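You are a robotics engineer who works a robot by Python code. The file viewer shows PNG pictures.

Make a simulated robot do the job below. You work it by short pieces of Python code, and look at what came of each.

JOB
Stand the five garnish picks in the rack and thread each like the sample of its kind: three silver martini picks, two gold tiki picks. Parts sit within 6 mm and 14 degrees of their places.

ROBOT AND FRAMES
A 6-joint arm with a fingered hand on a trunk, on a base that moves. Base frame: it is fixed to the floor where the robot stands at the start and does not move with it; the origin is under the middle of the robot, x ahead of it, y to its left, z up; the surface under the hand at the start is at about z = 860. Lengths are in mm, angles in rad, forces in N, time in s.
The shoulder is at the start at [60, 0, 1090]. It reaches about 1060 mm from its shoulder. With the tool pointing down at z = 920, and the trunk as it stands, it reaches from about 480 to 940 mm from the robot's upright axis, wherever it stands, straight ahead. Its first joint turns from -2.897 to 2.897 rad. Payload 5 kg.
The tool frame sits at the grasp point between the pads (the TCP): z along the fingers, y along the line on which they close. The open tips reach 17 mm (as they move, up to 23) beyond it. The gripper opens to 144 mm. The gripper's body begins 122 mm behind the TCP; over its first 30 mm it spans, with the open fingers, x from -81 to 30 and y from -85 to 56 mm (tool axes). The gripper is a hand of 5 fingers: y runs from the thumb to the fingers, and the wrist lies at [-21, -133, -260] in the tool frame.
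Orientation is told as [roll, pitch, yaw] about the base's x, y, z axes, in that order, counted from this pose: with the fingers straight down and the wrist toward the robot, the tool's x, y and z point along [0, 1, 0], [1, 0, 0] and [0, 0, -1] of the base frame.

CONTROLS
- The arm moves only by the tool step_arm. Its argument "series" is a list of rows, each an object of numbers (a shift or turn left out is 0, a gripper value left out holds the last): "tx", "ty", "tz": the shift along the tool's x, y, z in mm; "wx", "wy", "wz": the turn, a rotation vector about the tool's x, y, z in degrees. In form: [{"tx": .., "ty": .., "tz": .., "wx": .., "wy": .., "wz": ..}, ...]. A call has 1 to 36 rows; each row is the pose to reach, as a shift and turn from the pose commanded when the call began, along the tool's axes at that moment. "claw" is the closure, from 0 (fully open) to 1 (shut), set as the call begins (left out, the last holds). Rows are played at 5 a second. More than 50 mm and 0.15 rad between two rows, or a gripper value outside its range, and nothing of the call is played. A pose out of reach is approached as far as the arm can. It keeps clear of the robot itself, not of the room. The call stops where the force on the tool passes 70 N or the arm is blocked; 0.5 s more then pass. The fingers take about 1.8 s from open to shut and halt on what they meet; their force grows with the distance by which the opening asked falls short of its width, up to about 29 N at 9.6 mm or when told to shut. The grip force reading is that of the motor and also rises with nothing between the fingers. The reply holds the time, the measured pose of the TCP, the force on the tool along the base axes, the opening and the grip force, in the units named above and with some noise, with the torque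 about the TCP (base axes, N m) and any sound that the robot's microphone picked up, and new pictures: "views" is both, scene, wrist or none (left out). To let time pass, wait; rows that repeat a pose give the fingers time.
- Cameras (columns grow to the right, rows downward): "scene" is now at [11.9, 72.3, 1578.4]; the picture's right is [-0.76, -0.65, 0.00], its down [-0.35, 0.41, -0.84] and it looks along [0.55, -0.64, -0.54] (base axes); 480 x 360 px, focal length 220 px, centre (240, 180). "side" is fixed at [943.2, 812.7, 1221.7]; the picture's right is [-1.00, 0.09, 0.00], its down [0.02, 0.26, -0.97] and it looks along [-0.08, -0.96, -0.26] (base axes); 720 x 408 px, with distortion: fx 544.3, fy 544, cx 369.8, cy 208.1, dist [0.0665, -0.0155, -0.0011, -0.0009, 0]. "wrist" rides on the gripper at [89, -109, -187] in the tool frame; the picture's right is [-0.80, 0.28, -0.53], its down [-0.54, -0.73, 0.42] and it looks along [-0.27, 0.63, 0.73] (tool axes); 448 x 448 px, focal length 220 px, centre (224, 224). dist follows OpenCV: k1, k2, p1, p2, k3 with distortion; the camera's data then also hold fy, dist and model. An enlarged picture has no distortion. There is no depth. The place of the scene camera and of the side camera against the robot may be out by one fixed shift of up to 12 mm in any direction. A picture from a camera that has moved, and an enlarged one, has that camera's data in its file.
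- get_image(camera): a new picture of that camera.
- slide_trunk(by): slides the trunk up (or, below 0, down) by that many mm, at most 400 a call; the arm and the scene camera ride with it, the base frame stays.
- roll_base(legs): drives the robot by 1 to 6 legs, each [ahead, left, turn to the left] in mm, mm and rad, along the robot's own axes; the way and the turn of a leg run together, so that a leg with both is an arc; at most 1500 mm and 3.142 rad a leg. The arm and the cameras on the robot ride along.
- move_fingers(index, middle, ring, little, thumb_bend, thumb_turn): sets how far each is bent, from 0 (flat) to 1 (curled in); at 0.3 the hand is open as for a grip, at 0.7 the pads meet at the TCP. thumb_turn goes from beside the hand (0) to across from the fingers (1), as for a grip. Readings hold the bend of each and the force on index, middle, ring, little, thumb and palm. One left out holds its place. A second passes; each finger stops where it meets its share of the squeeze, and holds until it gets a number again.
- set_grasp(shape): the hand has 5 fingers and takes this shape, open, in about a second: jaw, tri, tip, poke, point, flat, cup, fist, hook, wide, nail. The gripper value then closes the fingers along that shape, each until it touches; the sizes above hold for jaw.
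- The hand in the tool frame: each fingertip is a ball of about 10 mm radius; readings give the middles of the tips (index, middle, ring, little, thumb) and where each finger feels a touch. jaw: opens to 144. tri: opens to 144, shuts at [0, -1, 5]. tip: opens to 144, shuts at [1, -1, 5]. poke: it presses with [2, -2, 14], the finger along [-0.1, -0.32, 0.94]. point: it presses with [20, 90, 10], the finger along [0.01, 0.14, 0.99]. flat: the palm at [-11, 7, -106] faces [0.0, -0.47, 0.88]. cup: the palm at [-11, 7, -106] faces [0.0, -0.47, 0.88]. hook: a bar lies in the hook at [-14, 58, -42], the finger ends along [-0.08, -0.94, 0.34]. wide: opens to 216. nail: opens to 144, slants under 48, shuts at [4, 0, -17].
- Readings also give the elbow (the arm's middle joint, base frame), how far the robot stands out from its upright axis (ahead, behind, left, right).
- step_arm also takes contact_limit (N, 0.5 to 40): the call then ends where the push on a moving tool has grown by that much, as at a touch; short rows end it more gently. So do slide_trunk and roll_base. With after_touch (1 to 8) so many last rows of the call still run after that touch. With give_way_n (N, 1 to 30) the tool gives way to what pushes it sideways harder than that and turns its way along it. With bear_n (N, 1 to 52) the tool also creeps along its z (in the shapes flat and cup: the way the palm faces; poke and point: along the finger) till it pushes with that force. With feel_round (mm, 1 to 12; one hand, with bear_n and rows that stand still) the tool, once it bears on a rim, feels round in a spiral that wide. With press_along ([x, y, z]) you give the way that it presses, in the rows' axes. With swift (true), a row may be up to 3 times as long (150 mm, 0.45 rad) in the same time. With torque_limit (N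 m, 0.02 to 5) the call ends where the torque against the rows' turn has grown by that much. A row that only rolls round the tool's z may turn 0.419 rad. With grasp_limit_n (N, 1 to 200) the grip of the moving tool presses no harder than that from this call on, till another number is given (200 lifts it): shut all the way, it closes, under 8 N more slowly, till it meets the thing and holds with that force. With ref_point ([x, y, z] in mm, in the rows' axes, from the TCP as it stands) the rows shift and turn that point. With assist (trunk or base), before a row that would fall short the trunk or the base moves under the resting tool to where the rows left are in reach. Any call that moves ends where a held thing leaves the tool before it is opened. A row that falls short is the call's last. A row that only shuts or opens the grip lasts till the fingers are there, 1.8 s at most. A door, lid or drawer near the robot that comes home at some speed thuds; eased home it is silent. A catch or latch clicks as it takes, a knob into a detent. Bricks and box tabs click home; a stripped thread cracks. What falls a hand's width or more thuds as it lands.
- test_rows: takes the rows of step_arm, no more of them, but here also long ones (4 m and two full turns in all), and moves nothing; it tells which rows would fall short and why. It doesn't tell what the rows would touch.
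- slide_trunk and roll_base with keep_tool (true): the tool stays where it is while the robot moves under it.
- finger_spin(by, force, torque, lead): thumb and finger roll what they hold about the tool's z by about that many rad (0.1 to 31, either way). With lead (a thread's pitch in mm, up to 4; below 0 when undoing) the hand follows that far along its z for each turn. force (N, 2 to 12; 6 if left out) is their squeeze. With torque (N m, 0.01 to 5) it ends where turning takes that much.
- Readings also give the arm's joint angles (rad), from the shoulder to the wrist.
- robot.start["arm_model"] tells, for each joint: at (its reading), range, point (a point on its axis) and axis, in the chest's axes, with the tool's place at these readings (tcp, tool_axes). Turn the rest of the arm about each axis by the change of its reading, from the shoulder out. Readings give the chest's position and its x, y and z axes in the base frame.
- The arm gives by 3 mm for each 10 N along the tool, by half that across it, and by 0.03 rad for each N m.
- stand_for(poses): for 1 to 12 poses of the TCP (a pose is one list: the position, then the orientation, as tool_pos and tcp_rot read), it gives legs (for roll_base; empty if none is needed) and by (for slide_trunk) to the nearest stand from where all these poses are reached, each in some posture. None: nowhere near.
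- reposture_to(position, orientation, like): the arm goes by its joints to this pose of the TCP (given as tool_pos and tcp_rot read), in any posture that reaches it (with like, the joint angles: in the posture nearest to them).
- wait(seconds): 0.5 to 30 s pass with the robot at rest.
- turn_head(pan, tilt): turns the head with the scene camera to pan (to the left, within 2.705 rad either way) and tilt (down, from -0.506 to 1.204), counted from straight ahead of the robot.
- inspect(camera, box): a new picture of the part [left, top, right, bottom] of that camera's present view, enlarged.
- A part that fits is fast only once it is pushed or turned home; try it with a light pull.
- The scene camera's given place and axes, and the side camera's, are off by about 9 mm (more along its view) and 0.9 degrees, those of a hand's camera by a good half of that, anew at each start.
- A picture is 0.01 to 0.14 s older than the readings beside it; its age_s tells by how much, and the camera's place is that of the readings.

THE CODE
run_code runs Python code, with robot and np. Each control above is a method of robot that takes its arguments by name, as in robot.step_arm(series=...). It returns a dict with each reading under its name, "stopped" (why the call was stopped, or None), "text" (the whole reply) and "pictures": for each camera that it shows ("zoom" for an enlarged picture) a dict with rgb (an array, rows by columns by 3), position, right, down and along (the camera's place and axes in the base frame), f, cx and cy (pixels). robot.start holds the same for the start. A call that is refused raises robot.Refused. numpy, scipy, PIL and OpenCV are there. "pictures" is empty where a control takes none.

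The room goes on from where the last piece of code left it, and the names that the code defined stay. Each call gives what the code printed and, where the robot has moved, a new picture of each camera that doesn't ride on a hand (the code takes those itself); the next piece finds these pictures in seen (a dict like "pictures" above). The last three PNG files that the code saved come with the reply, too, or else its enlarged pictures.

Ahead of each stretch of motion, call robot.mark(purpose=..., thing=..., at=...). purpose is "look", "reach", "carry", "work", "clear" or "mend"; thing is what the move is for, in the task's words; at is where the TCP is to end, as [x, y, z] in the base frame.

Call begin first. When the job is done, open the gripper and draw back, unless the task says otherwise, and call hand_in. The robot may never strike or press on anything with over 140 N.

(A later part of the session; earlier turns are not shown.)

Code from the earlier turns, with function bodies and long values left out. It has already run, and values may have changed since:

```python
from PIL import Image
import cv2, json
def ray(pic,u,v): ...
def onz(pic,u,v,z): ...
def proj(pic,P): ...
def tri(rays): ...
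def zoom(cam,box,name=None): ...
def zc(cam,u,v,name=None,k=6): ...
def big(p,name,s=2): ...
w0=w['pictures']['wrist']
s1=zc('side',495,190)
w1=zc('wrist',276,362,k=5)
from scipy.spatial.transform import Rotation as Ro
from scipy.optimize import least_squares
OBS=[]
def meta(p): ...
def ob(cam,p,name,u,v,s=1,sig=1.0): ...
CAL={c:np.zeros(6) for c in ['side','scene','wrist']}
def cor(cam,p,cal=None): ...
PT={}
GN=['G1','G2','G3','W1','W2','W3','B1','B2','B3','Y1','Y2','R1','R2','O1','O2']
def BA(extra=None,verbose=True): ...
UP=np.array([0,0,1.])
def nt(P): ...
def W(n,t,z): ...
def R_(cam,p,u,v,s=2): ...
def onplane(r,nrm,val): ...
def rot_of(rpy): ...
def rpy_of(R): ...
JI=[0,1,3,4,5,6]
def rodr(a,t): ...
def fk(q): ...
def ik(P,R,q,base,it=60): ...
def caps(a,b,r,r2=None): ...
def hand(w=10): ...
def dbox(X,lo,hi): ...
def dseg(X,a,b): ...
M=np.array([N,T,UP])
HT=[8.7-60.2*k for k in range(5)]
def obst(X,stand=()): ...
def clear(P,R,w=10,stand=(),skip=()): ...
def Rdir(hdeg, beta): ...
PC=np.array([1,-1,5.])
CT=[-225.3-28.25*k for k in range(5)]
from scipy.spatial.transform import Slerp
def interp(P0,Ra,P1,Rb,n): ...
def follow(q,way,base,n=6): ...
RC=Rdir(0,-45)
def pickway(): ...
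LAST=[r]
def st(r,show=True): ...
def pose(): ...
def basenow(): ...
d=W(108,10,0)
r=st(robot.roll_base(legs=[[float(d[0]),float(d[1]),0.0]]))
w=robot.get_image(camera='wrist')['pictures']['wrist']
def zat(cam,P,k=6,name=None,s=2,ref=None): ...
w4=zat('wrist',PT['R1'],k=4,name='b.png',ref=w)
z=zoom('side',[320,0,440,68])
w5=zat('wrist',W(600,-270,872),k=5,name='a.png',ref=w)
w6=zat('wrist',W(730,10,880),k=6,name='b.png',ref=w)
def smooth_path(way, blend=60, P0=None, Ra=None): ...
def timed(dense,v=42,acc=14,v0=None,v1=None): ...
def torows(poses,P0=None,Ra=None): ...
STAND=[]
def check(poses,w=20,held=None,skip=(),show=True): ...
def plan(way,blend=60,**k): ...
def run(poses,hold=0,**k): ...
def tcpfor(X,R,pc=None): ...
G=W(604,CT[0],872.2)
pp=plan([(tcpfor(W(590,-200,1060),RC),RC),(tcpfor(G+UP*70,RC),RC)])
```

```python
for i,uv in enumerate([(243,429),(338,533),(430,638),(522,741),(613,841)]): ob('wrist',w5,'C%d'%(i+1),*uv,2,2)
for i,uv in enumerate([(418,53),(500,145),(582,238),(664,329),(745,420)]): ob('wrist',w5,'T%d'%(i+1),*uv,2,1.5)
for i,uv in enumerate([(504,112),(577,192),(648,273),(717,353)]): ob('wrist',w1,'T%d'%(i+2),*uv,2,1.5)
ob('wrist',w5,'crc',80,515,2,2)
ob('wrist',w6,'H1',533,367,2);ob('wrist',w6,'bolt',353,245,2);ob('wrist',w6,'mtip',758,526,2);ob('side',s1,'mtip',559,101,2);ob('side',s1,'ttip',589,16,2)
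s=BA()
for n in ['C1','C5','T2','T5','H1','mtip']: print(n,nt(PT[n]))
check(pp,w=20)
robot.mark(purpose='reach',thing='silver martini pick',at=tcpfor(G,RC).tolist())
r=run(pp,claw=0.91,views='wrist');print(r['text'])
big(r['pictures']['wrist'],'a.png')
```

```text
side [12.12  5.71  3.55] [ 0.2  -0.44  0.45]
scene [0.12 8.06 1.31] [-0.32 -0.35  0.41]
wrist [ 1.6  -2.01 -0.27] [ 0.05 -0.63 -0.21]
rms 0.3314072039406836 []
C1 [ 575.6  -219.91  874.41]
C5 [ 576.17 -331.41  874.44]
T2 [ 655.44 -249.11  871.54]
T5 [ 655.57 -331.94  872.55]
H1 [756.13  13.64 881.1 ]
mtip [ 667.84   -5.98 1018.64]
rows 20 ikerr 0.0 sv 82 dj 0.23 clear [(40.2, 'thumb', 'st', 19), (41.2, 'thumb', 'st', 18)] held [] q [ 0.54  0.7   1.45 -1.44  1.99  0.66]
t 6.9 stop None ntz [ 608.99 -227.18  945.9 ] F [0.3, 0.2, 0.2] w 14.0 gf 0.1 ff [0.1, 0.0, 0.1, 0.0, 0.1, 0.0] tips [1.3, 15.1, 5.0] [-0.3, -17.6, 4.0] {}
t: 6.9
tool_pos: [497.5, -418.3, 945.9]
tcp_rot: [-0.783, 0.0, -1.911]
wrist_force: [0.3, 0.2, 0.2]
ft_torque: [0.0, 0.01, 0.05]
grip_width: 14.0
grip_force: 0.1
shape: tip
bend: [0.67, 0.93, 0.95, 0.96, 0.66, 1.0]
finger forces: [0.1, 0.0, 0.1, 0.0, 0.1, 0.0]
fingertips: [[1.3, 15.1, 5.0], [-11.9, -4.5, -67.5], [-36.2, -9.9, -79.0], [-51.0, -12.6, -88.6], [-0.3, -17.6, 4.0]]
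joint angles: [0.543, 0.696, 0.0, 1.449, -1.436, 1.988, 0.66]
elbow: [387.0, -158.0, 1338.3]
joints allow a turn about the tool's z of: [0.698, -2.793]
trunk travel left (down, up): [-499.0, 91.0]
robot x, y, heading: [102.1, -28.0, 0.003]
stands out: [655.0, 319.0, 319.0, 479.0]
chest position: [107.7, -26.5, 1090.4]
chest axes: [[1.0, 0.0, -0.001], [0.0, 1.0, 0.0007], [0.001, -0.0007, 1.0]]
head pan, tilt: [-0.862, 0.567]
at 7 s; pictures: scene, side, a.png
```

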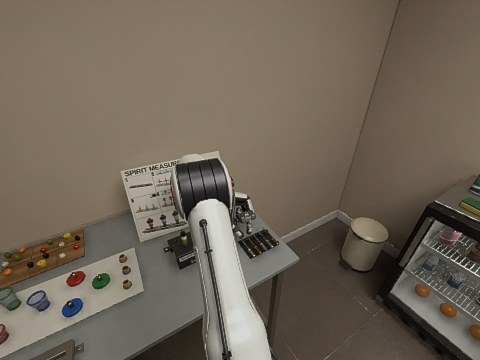

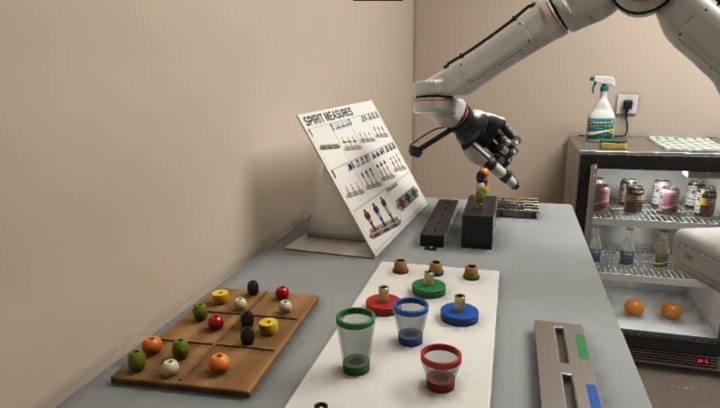

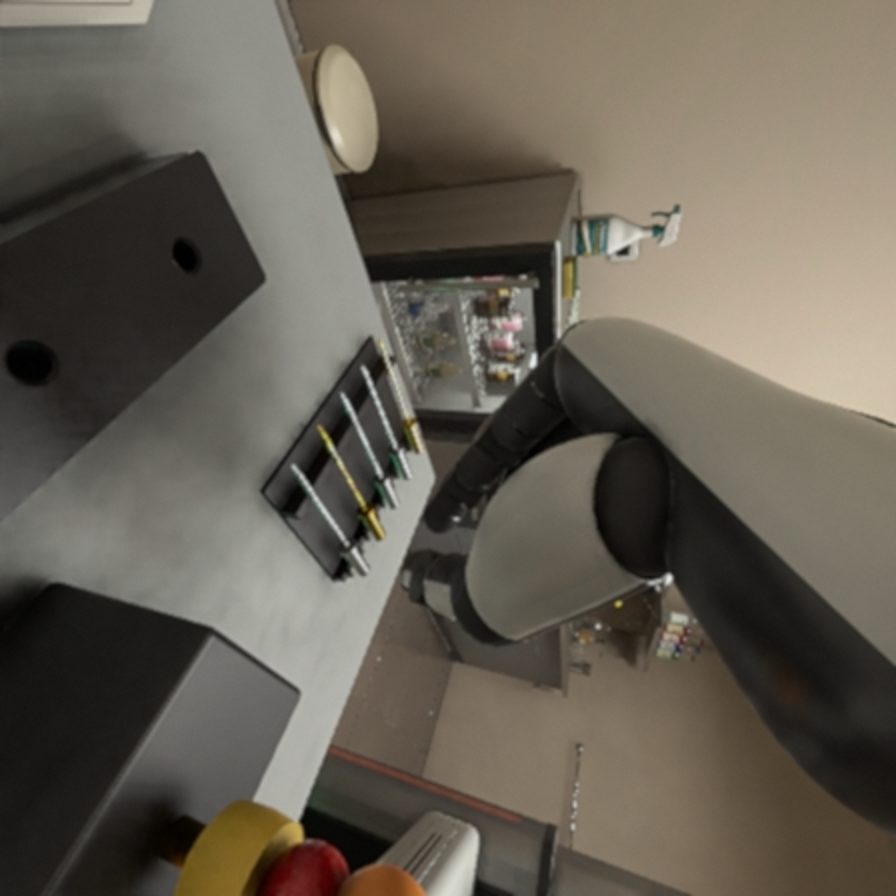

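```python
w=r['pictures']['wrist']
w7=zoom('wrist',[125,165,255,310]);big(w7,'a.png',3)
w8=zoom('wrist',[0,70,140,210]);big(w8,'b.png',2)
sc2=zc('scene',252,232,k=6);big(sc2,'c.png',3)
print(w7['rgb'].shape,meta(w7))
```

```text
(448, 448, 3) {'position': array([ 716.6, -380.3, 1014.4]), 'right': array([-0.27, -0.2 ,  0.94]), 'down': array([-0.4 ,  0.91,  0.08]), 'along': array([-0.87, -0.35, -0.33]), 'f': 680.6, 'cx': 329.0, 'cy': 182.3, 'age_s': 0.035}
at 7 s; pictures: a.png, b.png, c.png
```

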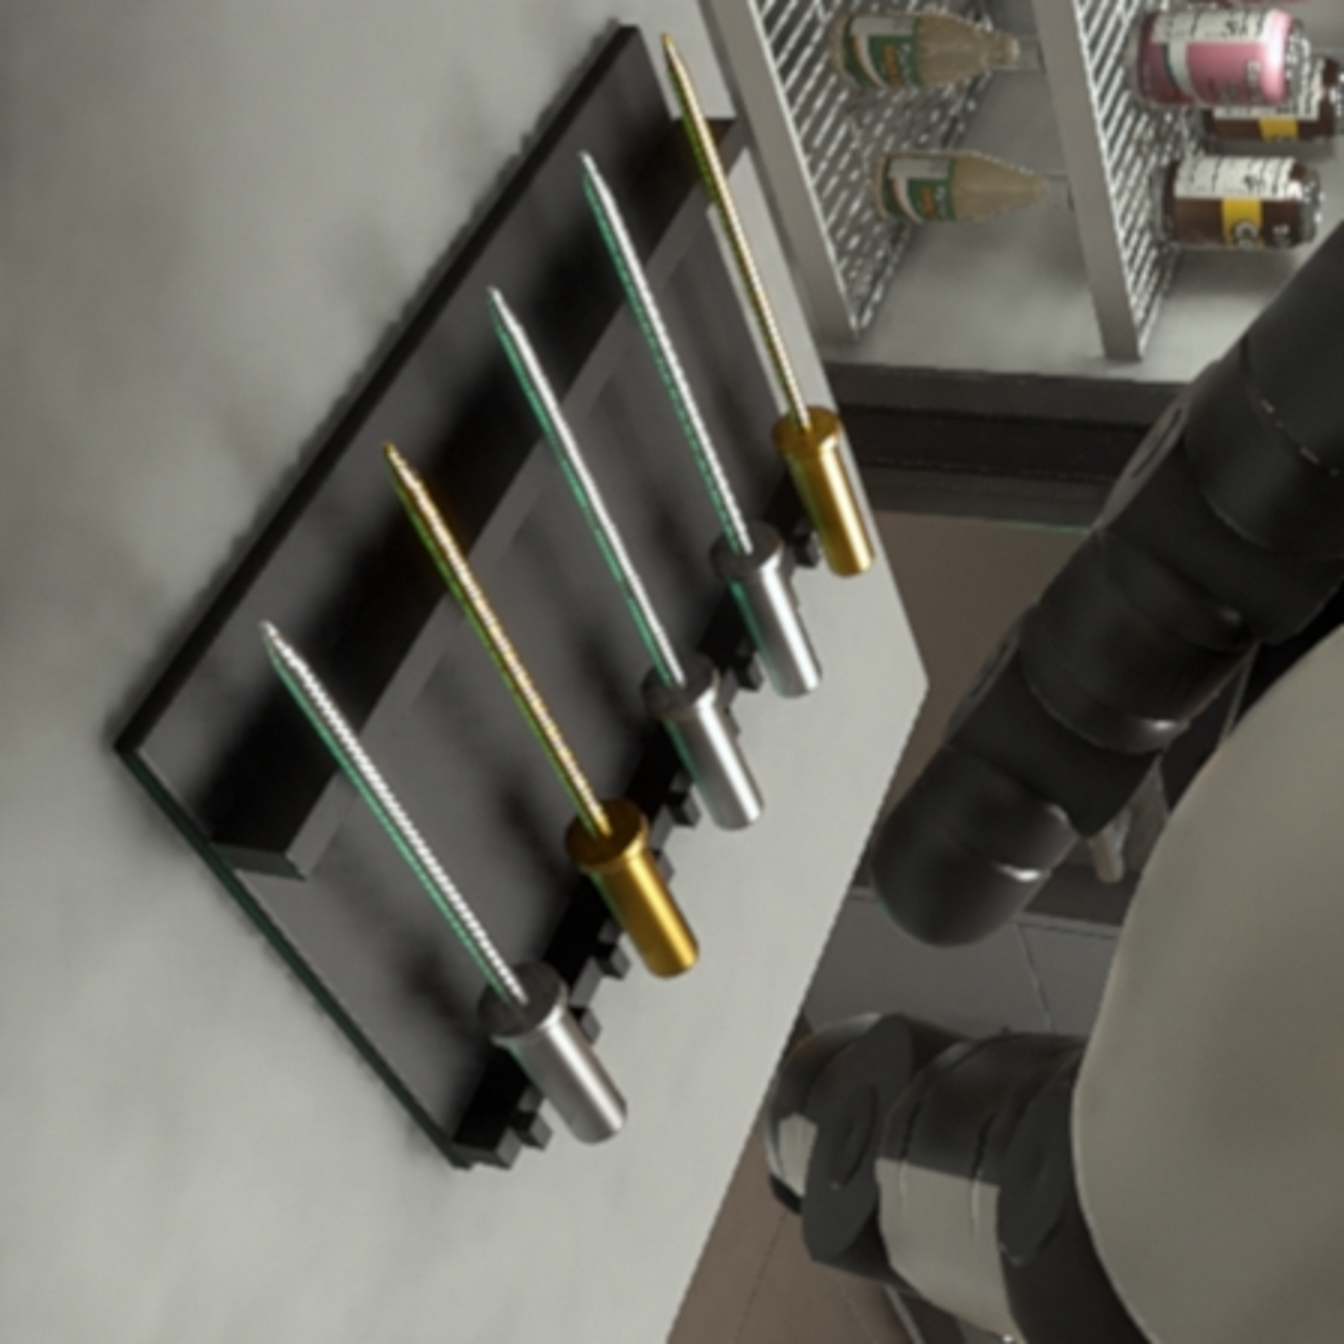

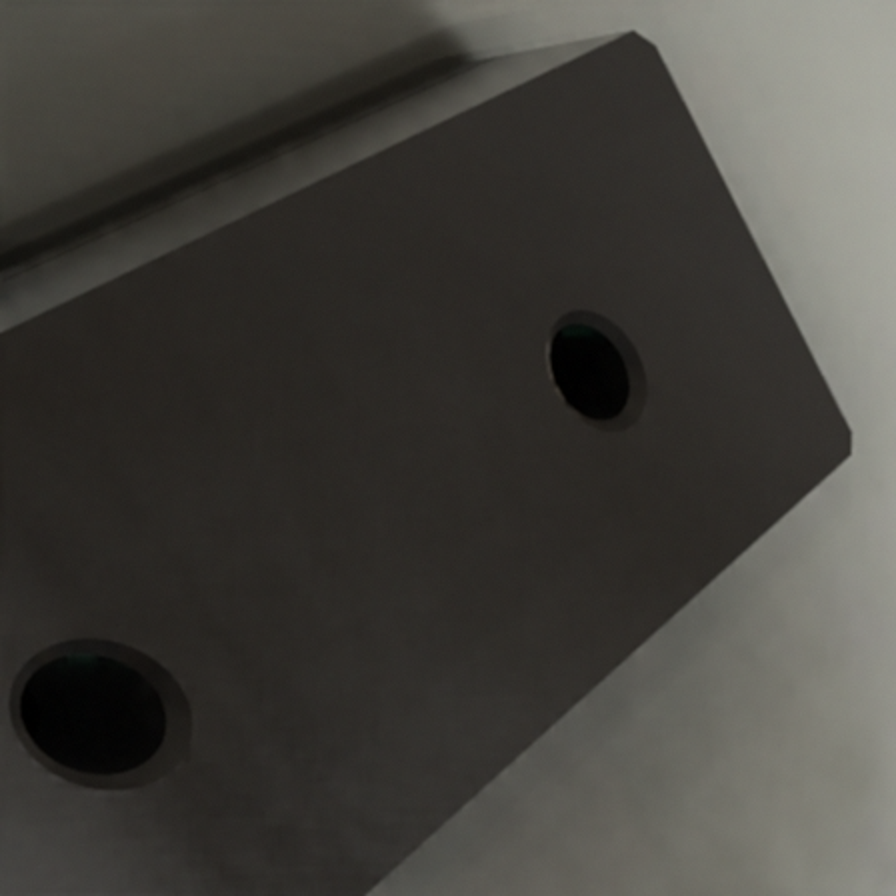

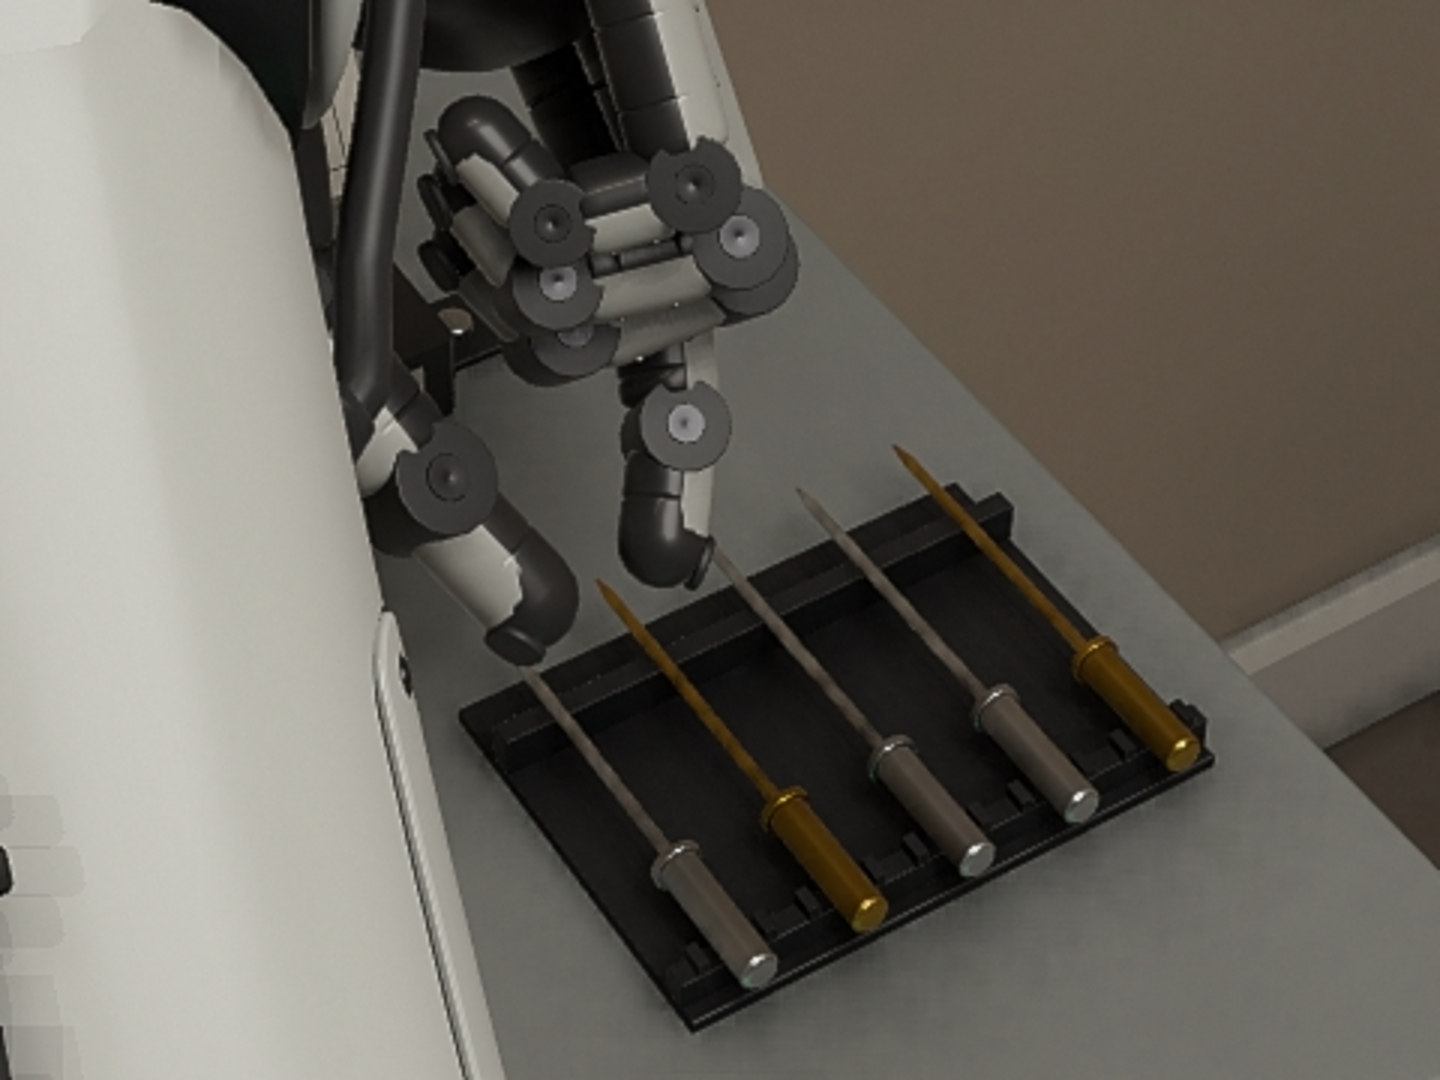

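```python
for i,uv in enumerate([(265,624),(389,444),(493,288),(584,153),(667,36)]): ob('wrist',w7,'T%d'%(i+1),*uv,3,1)
for i,uv in enumerate([(524,1006),(608,839),(681,690),(747,557),(808,437)]): ob('wrist',w7,'C%d'%(i+1),*uv,3,1.5)
ob('wrist',w8,'H5',596,370,2,1);ob('wrist',w8,'H4',99,713,2,1)
for i,uv in [(2,(598,578)),(4,(797,488)),(5,(894,445))]: ob('scene',sc2,'T%d'%i,*uv,3,1)
for i,uv in enumerate([(675,864),(785,809),(891,758),(995,708),(1094,660)]): ob('scene',sc2,'C%d'%(i+1),*uv,3,1)
for i,uv in enumerate([(759,969),(870,913),(977,857),(1080,804),(1182,753)]): ob('scene',sc2,'E%d'%(i+1),*uv,3,1)
for i,uv in enumerate([(240,436),(325,529),(406,620),(489,713),(570,805)]): ob('wrist',w1,'E%d'%(i+1),*uv,2,1.5)
for i,uv in enumerate([(162,610),(259,716),(358,824)]): ob('wrist',w5,'E%d'%(i+1),*uv,2,1.5)
ob('scene',sc2,'crc',694,1026,3,1.5)
FIX={}
def tipw(i): P,R=pose();return P+R@np.array(LAST[0]['fingertips'][i])
FIX['i1']=tipw(0);FIX['th1']=tipw(4)
ob('scene',sc2,'i1',662,545,3,1);ob('scene',sc2,'th1',532,601,3,1.5);ob('wrist',w7,'i1',946,871,3,1)
STANDID=[1]
for o in OBS:
    o['stand']=0 if (o['cam']=='wrist' and abs(o['p']['position'][0]-333.6)<2) or (o['cam']=='scene' and o['p']['position'][0]<50) else 1
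def ob(cam,p,name,u,v,s=1,sig=1.0): OBS.append(dict(cam=cam,p=meta(p),n=name,u=(u+.5)/s,v=(v+.5)/s,sig=sig,stand=STANDID[0]))
def vkey(o): return (o['cam'],)+tuple(np.round(o['p']['position'],1))
SOFF={}
def BA(verbose=True,ref=None):
    ref=STANDID[0] if ref is None else ref
    al={o['n'] for o in OBS}
    names=sorted(n for n in al if n not in FIX and len({vkey(x) for x in OBS if x['n']==n})>=2)
    obs=[o for o in OBS if o['n'] in names or o['n'] in FIX]
    P0=[PT[n] if n in PT else tri([ray(cor(o['cam'],o['p']),o['u'],o['v']) for o in obs if o['n']==n])[0] for n in names]
    cams=list(CAL);views=sorted({vkey(o) for o in obs if o['cam']!='side'});stands=sorted({o['stand'] for o in obs if o['cam']!='side'}-{ref})
    nv,ns=len(views),len(stands);vi={k:i for i,k in enumerate(views)}
    pos=np.array([o['p']['position'] for o in obs],float)
    def orth(p):
        U,_,Vt=np.linalg.svd(np.array([p['right'],p['down'],p['along']],float).T);return U@Vt
    Rn=np.array([orth(o['p']) for o in obs]);ci=np.array([cams.index(o['cam']) for o in obs])
    vv=np.array([vi.get(vkey(o),nv) for o in obs]);si=np.array([stands.index(o['stand']) if o['cam']!='side' and o['stand'] in stands else ns for o in obs])
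    pi_=np.array([names.index(o['n']) if o['n'] in names else -1 for o in obs]);fx=np.array([FIX.get(o['n'],np.zeros(3)) for o in obs])
    xy=np.array([[(o['u']-o['p']['cx'])/o['p']['f'],(o['v']-o['p']['cy'])/o['p']['f']] for o in obs]);wt=np.array([o['p']['f']/o['sig'] for o in obs])
    def un(x):
        return x[:18].reshape(3,6),x[18:18+6*nv].reshape(-1,6),x[18+6*nv:18+6*nv+3*ns].reshape(-1,3),x[18+6*nv+3*ns:].reshape(-1,3)
    groups=[[names.index(n) for n in GN if n[0]==k and n in names] for k in 'GWBYRO']+[[i for i,n in enumerate(names) if n[0]==k and n[1:].isdigit()] for k in 'CTEH']
    Hs=[i for i,n in enumerate(names) if n[0]=='H']
    def f(x):
        cal,vw,so,P=un(x);vw=np.r_[vw,np.zeros((1,6))];so2=np.r_[so,np.zeros((1,3))]
        X=np.where(pi_[:,None]>=0,P[pi_],fx)
        rel=X-pos;sft=so2[si]*(pi_[:,None]>=0)
        rel=rel-np.c_[sft[:,:2],np.zeros(len(obs))]-np.cross(np.c_[np.zeros((len(obs),2)),sft[:,2]],X)
        q=np.einsum('nji,nj->ni',Rn,rel);dv=vw[vv]*((pi_>=0)|(ci!=2))[:,None]
        q=q-dv[:,:3];q=q-np.cross(dv[:,3:],q)
        q=Ro.from_rotvec(cal[ci,3:]).inv().apply(q-cal[ci,:3])
        r=[((q[:,:2]/q[:,2:]-xy)*wt[:,None]).ravel()]
        for i,c in enumerate(cams):
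            a_,b_=(3,.005) if c=='wrist' else (8,.009);r+=[cal[i,:3]/a_,cal[i,3:]/b_]
        r+=[(vw[:-1]/[.25,.25,.25,.0008,.0008,.0008]).ravel(),(so/[2,2,.002]).ravel()]
        for g in groups:
            if len(g)>1: r.append((P[g,2]-P[g,2].mean())/.2)
        if len(Hs)>2:
            ks=np.array([int(names[i][1]) for i in Hs]);A=np.c_[np.ones(len(ks)),ks];r.append(((P[Hs,:2]-A@np.linalg.lstsq(A,P[Hs,:2],rcond=None)[0])/.1).ravel())
        return np.concatenate(r)
    x0=np.r_[np.concatenate([CAL[c] for c in cams]),np.zeros(6*nv+3*ns),np.ravel(P0)]
    sc=np.r_[np.tile([1,1,1,.002,.002,.002],3+nv),np.tile([1,1,.002],ns),np.ones(3*len(names))]
    s=least_squares(f,x0,x_scale=sc,loss='soft_l1',f_scale=2)
    cal,vw,so,P=un(s.x);CAL.update(dict(zip(cams,cal.copy())));PT.update(dict(zip(names,P.copy())));SOFF.update(dict(zip(stands,so.copy())))
    r=f(s.x)[:2*len(obs)].reshape(-1,2);sd=np.sqrt(np.diag(np.linalg.inv(s.jac.T@s.jac)))
    if verbose:
        for i,c in enumerate(cams): print(c,CAL[c][:3],np.degrees(CAL[c][3:]),'sd',sd[6*i:6*i+3])
        print('stands',so*[1,1,1000],'rms',np.sqrt((r**2).mean()),[(o['cam'],o['n'],np.round(e,1).tolist()) for o,e in zip(obs,r) if np.abs(e).max()>2.2])
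    return dict(zip(names,un(sd)[3]))
sd=BA()
for n in sorted(PT):
    if n not in GN: print(n,nt(PT[n]),sd.get(n))
```

```text
side [ 4.43 -2.9  10.01] [ 0.16 -0.13  0.68] sd [3.16 2.33 4.77]
scene [-0.21  7.96  5.38] [-0.15 -0.12  0.9 ] sd [3.04 3.62 2.91]
wrist [ 9.83 -1.31 -3.13] [-0.09 -0.34  0.06] sd [0.64 0.56 1.04]
stands [[-0.18  0.88 -0.35]] rms 0.33356167882749843 []
C1 [ 577.85 -229.11  877.89] [0.57 0.55 0.65]
C2 [ 577.87 -257.39  877.95] [0.59 0.59 0.65]
C3 [ 577.64 -285.46  877.94] [0.63 0.65 0.66]
C4 [ 577.49 -313.58  877.93] [0.67 0.72 0.66]
C5 [ 577.5  -341.36  877.94] [0.71 0.78 0.66]
E1 [ 545.98 -229.93  877.29] [0.58 0.92 1.18]
E2 [ 546.12 -257.97  877.28] [0.6  0.99 1.18]
E3 [ 546.25 -286.03  877.28] [0.62 1.06 1.18]
E4 [ 546.22 -314.07  877.29] [0.77 1.21 1.19]
E5 [ 546.04 -342.03  877.29] [0.79 1.3  1.19]
H1 [760.12   5.13 886.11] [0.78 0.82 0.81]
H2 [760.17 -54.78 886.13] [0.75 0.68 0.81]
H4 [ 760.27 -174.65  886.13] [0.8  0.61 0.82]
H5 [ 760.32 -234.55  886.11] [0.88 0.73 0.79]
T1 [ 656.97 -229.43  877.42] [0.67 0.54 0.66]
T2 [ 656.87 -257.6   877.45] [0.64 0.57 0.65]
T3 [ 656.98 -285.7   877.43] [0.71 0.66 0.66]
T4 [ 657.06 -313.65  877.44] [0.72 0.71 0.66]
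T5 [ 656.85 -341.55  877.49] [0.77 0.78 0.66]
bolt [760.4   47.25 866.27] [0.86 0.91 0.95]
crc [ 550.18 -216.19  862.34] [0.59 0.91 1.1 ]
mtip [ 671.25  -13.97 1023.78] [0.57 0.62 0.83]
at 7 s; pictures: none, as the robot has not moved
```

```python
OFF=np.array([0,-3.7,6.])
_ob0=obst
def obst(X,stand=()): return _ob0(X-OFF,stand)
CTn=[nt((PT['C%d'%i]+PT['T%d'%i])/2)[1] for i in range(1,6)];print(CTn)
for uv in [(300,875),(285,850),(735,120),(745,150)]: print('rail',nt(onplane(R_('wrist',w7,*uv,3),UP,876)))
def overlay(cam,p,name,s=2,w=14):
    im=cv2.resize(p['rgb'],None,fx=s,fy=s,interpolation=cv2.INTER_CUBIC);c_=cor(cam,p);P,R=pose()
    for k,S in hand(w).items():
        for x in S:
            X=P+R@x[:3];u,v=proj(c_,X);rr=x[3]*p['f']/((X-c_['position'])@c_['along'])
            cv2.circle(im,(int(u*s),int(v*s)),int(rr*s),(0,255,255),1)
    Image.fromarray(im).save(name)
h2=zoom('side',[350,70,570,195]);overlay('side',h2,'a.png');big(h2,'b.png')
overlay('scene',sc2,'c.png',3)
```

```text
[np.float64(-229.2716978878631), np.float64(-257.4991204363545), np.float64(-285.5769555529735), np.float64(-313.615063635295), np.float64(-341.4552369820688)]
rail [ 629.39 -215.23  876.  ]
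rail [ 633.76 -215.62  876.  ]
rail [ 633.18 -354.27  876.  ]
rail [ 627.52 -354.23  876.  ]
at 7 s; pictures: a.png, b.png, c.png
```

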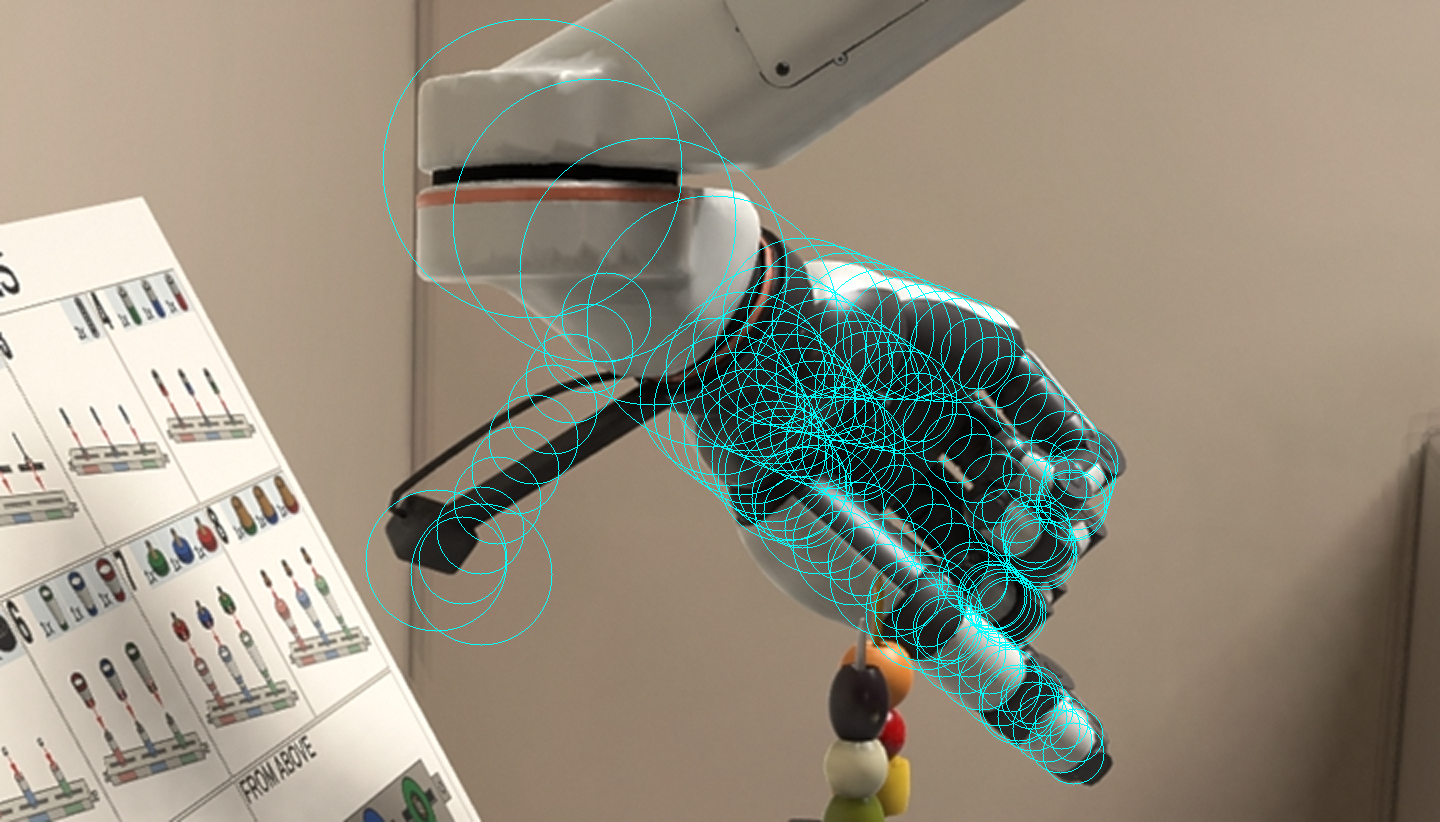

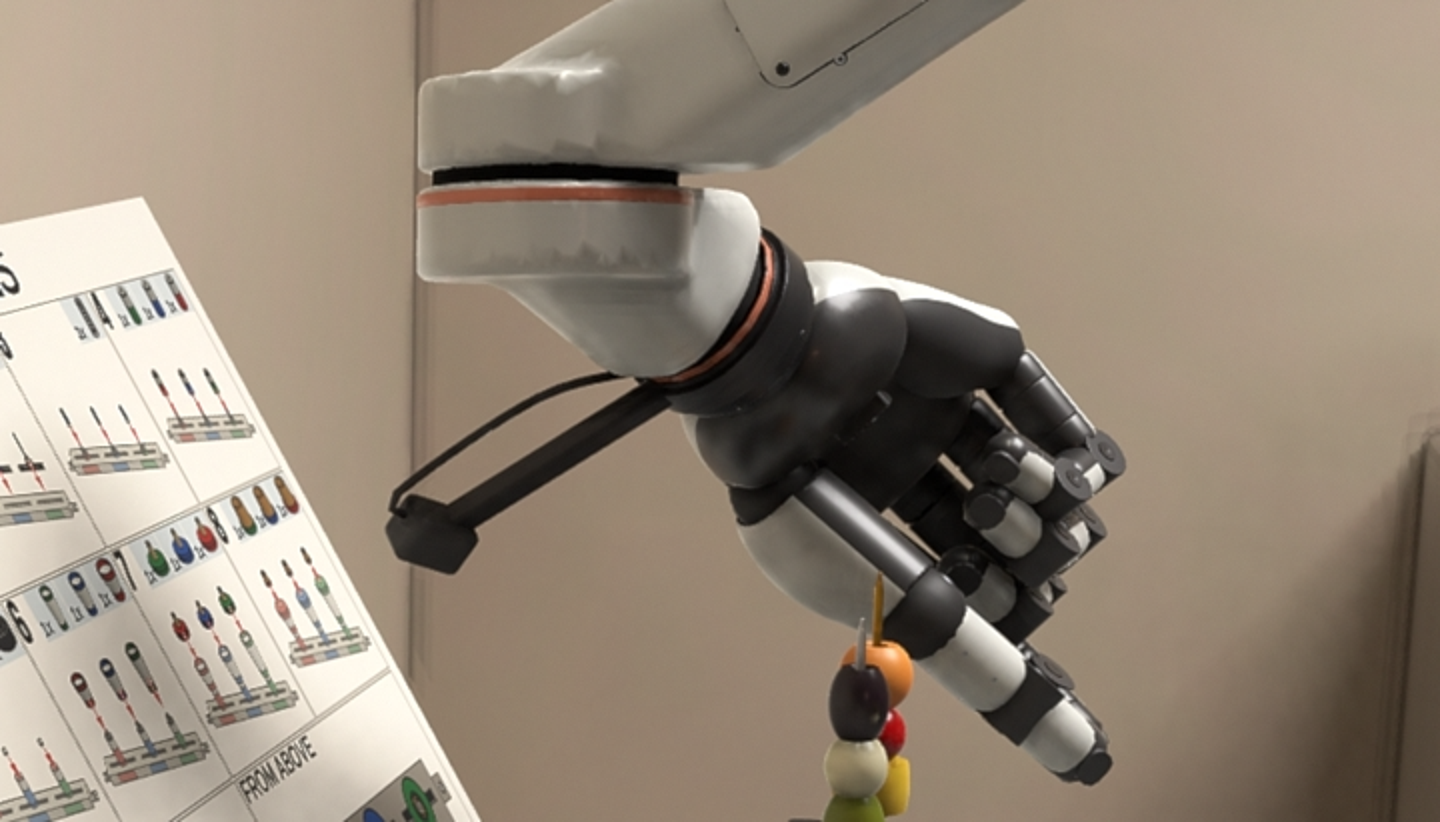

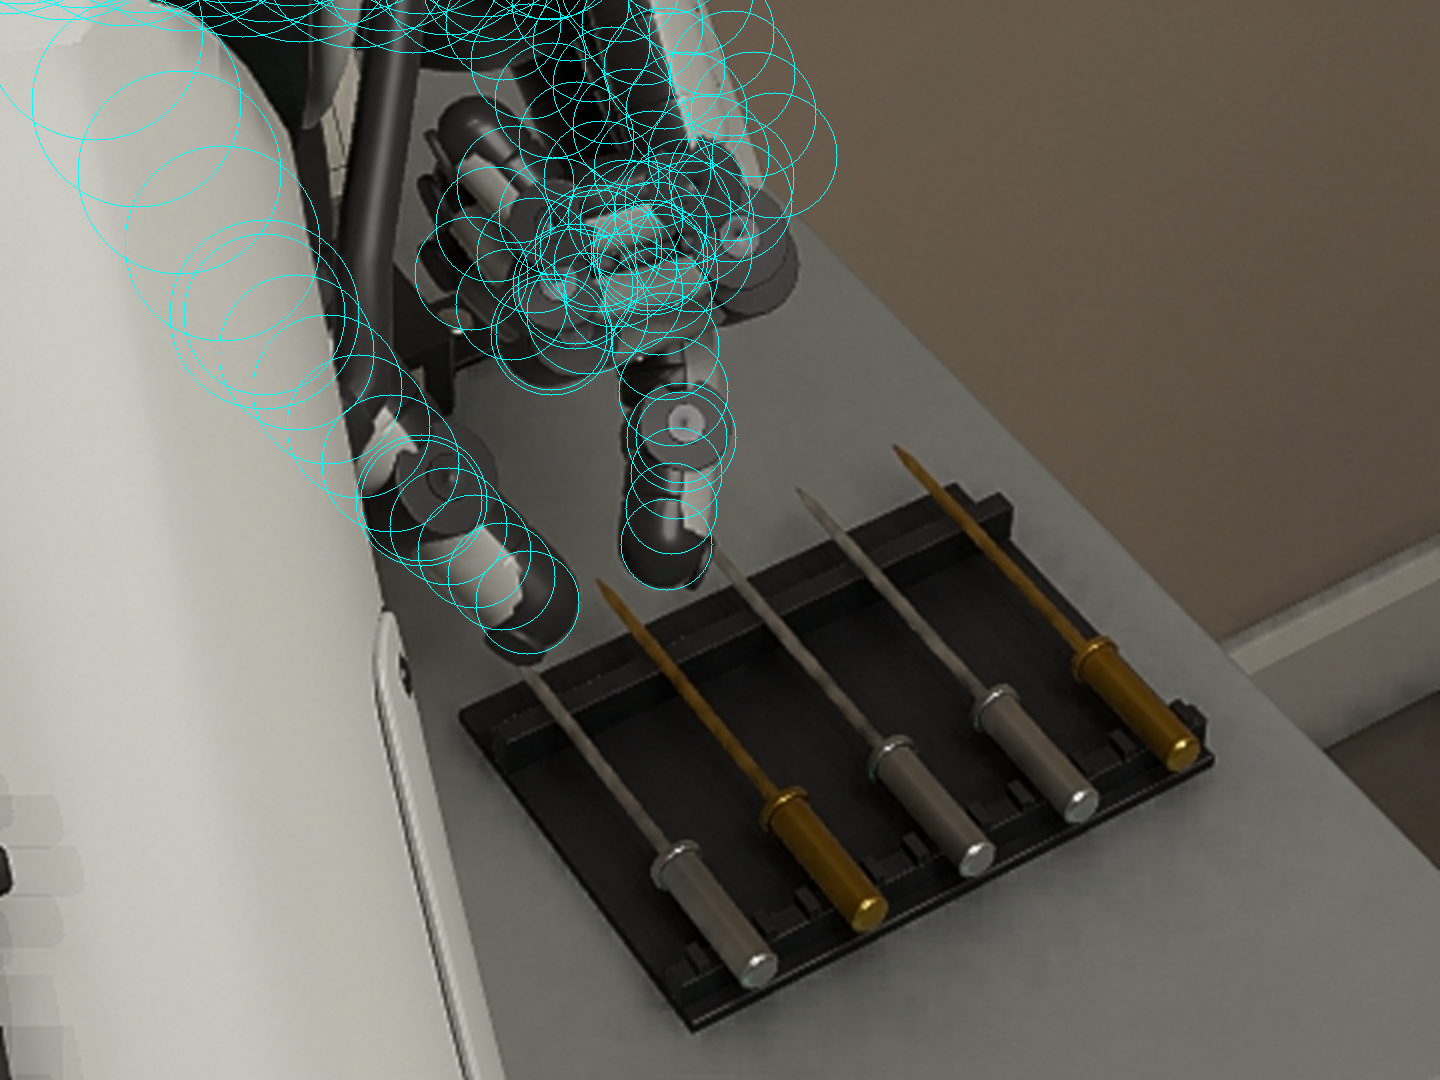

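```python
_h0=hand
def hand(w=10):
    S=_h0(w);h=w/2+10
    S['thumb']=np.r_[S['thumb'],[[10,-50-h*.4,-105,21],[10,-56-h*.2,-125,22]]]
    S['cam']=np.array(caps((89,-109,-187),(92,-119,-200),19)+caps((89,-115,-198),(10,-95,-205),13));return S
PC=np.array([0.5,-0.8,4.6])
GNn=604.
G=W(GNn,CTn[0],877.6)
pp=plan([(tcpfor(G+UP*16,RC),RC)],acc=8)
check(pp,w=8,skip=[('index','table'),('thumb','table')])
r=run(pp,claw=0.95)
def mid():
    P,R=pose();f=np.array(LAST[0]['fingertips']);return P+R@(f[0]*.525+f[4]*.475)
print(nt(mid()),nt(tipw(0)),nt(tipw(4)))
def marks(cam,p,pts,name,s=2):
    im=cv2.resize(p['rgb'],None,fx=s,fy=s,interpolation=cv2.INTER_CUBIC);c_=cor(cam,p)
    for X in pts:
        u,v=proj(c_,X[:3]);rr=3 if len(X)==3 else X[3]*s*p['f']/((X[:3]-c_['position'])@c_['along'])
        cv2.circle(im,(int(round((u*s-.5)*8)),int(round((v*s-.5)*8))),int(rr*8),(0,255,255),1,cv2.LINE_AA,3)
    Image.fromarray(im).save(name)
def fb(): return [np.r_[tipw(0),9.3],np.r_[tipw(4),10.4]]
cp=[PT[k+str(i)] for k in 'CTE' for i in range(1,6)]
w9=zat('wrist',G+UP*5,k=4);marks('wrist',w9,cp+fb(),'a.png')
sc3=zat('scene',G,k=6);marks('scene',sc3,cp+fb(),'b.png',3)
s3=zat('side',G,k=6);marks('side',s3,cp+fb(),'c.png')
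```

```text
rows 5 ikerr 0.0 sv 96 dj 0.03 clear [(23.7, 'arm', 'st', 4), (25.6, 'arm', 'st', 3)] held [] q [ 0.55  0.77  1.46 -1.39  1.9   0.76]
t 9.0 stop None ntz [ 605.37 -229.21  900.6 ] F [-1.2, -0.3, 0.2] w 7.8 gf 0.1 ff [0.0, 0.1, 0.0, 0.0, 0.1, 0.1] tips [0.8, 14.0, 6.4] [0.5, -15.0, 4.3] {}
[ 602.02 -229.44  896.31] [ 601.44 -243.22  895.5 ] [ 602.65 -214.22  897.2 ]
at 9 s; pictures: scene, side, a.png, b.png, c.png
```

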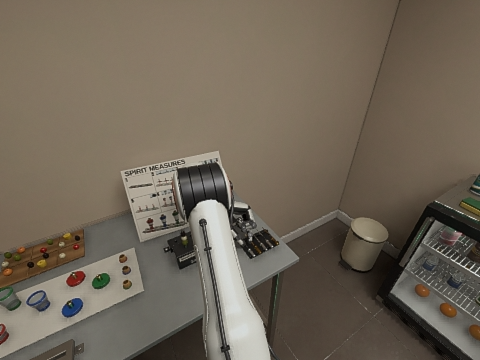

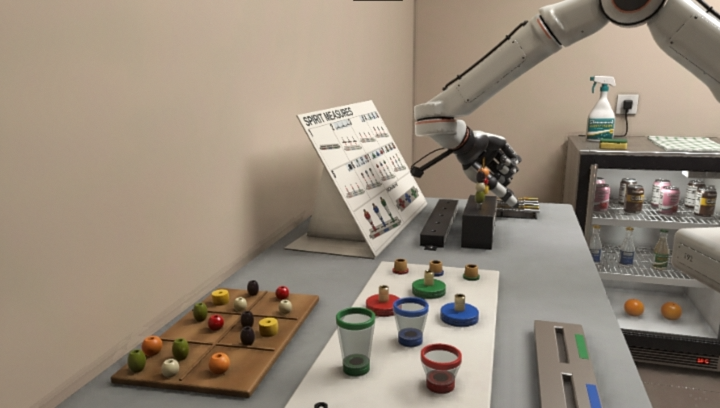

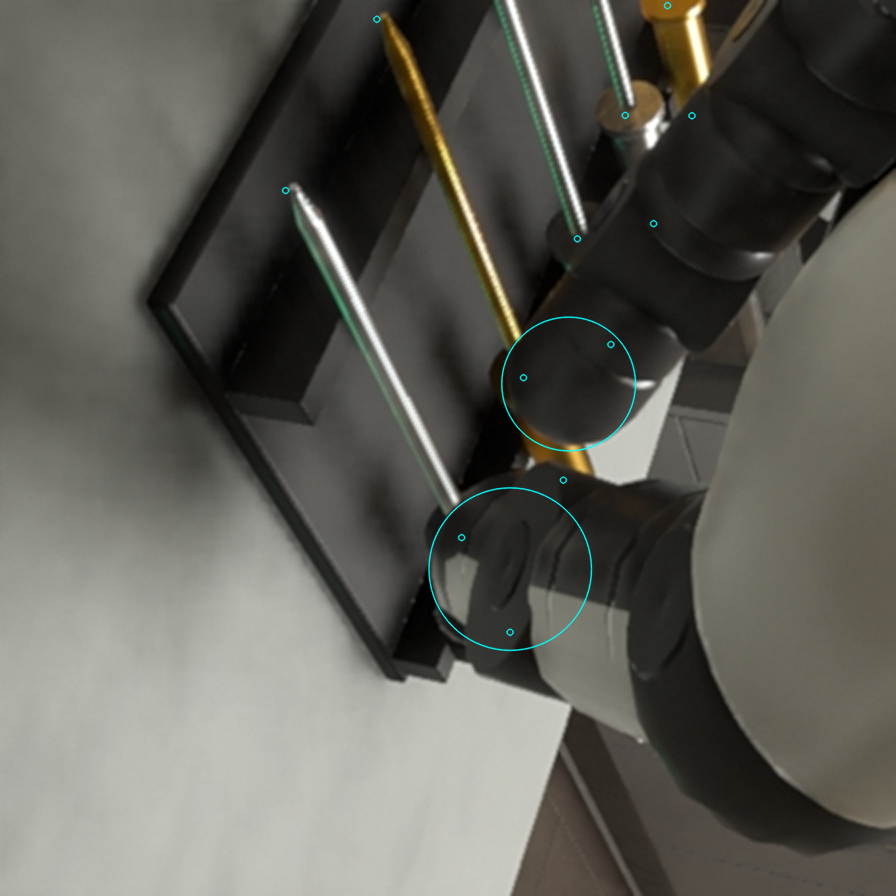

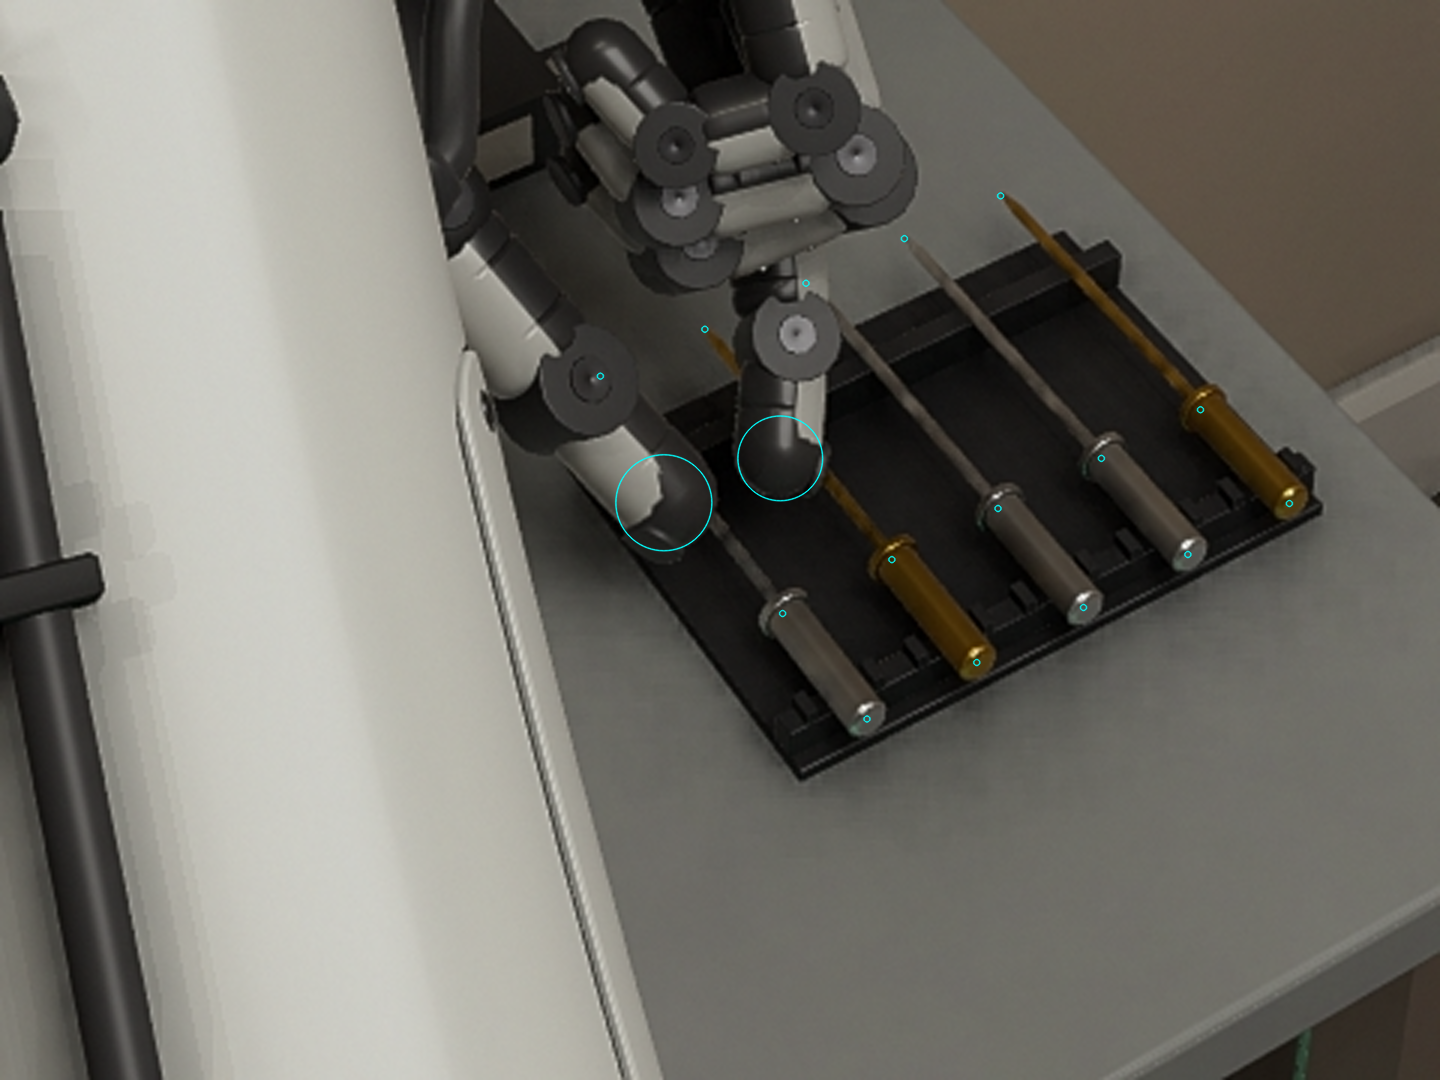

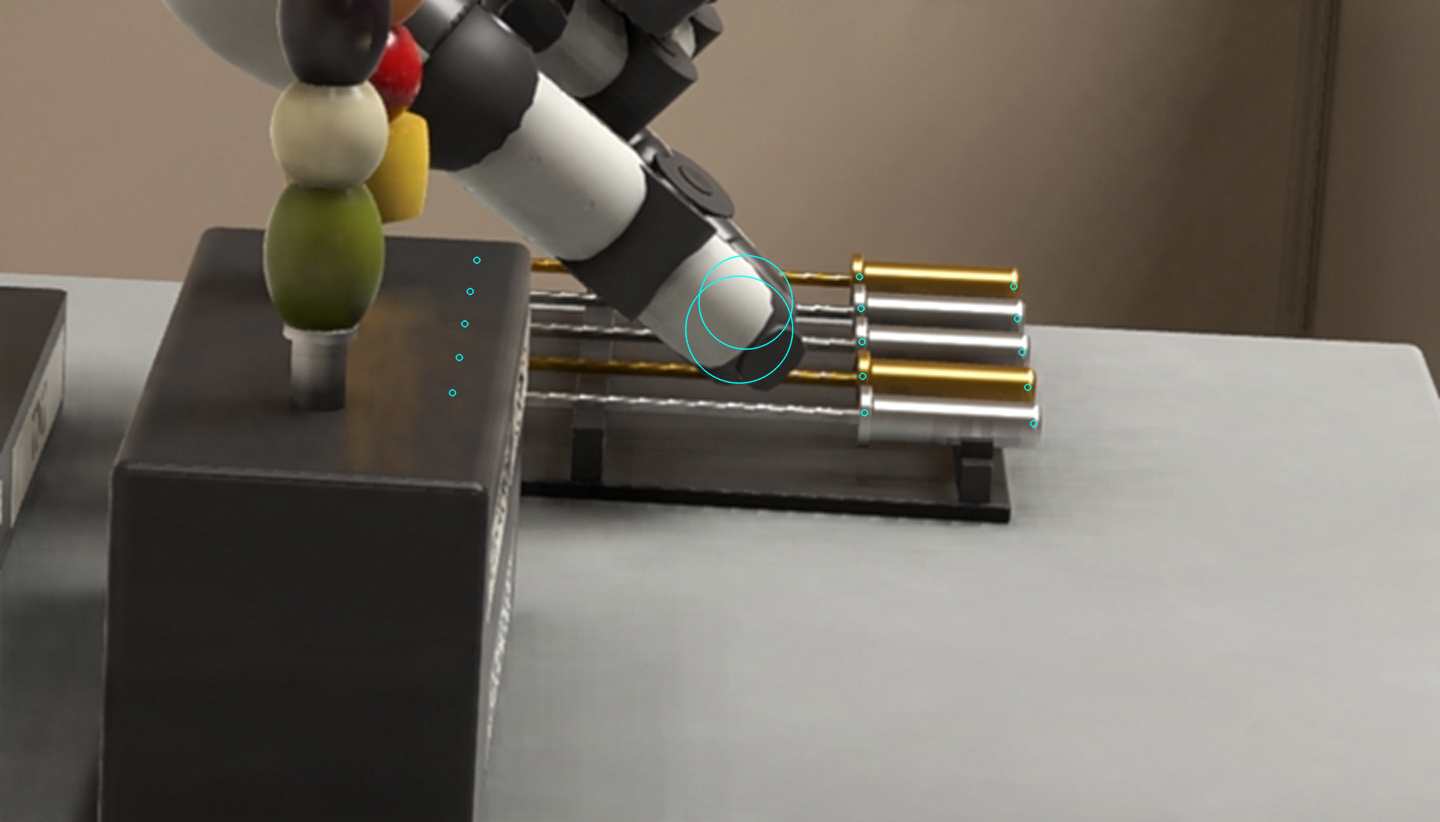

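```python
def camR(p):
    U,_,Vt=np.linalg.svd(np.array([p['right'],p['down'],p['along']],float).T);return U@Vt
Ps=np.array(robot.start['tool_pos']);Rs=rot_of(robot.start['tcp_rot'])
print(Rs.T@(w0['position']-Ps)); print(np.round(Rs.T@camR(w0),4).tolist())
P,R=pose();print(R.T@(w9['position']-P)); print(np.round(R.T@camR(w9),4).tolist())
print(R.T@(robot.get_image(camera='wrist')['pictures']['wrist']['position']-P))
print(LAST[0]['text'])
print(np.degrees(Ro.from_matrix(R@RC.T).as_rotvec()))
```

```text
[  87.06 -110.25 -187.4 ]
[[-0.7942, -0.5459, -0.2671], [0.2864, -0.7238, 0.6277], [-0.536, 0.422, 0.7312]]
[  89.13 -108.44 -186.61]
[[-0.796, -0.542, -0.2695], [0.2832, -0.727, 0.6255], [-0.5349, 0.4216, 0.7322]]
[  89.13 -108.44 -186.61]
t: 9.0
tool_pos: [493.4, -419.0, 900.6]
tcp_rot: [-0.784, 0.0, -1.911]
wrist_force: [-1.2, -0.3, 0.2]
ft_torque: [0.02, -0.01, -0.01]
grip_width: 7.8
grip_force: 0.1
shape: tip
bend: [0.67, 0.93, 0.95, 0.96, 0.68, 1.0]
finger forces: [0.0, 0.1, 0.0, 0.0, 0.1, 0.1]
fingertips: [[0.8, 14.0, 6.4], [-11.9, -4.5, -67.5], [-35.1, -10.4, -79.0], [-51.0, -12.6, -88.6], [0.5, -15.0, 4.3]]
joint angles: [0.546, 0.757, 0.0, 1.47, -1.395, 1.902, 0.759]
elbow: [399.3, -166.7, 1320.6]
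joints allow a turn about the tool's z of: [0.698, -2.793]
trunk travel left (down, up): [-499.0, 91.0]
robot x, y, heading: [102.1, -28.0, 0.003]
stands out: [652.0, 319.0, 319.0, 480.0]
chest position: [107.7, -26.5, 1090.4]
chest axes: [[1.0, 0.0, -0.0011], [0.0, 1.0, 0.0007], [0.0011, -0.0007, 1.0]]
head pan, tilt: [-0.862, 0.567]
[-0.03 -0.08  0.11]
at 9 s; pictures: none, as the robot has not moved
```

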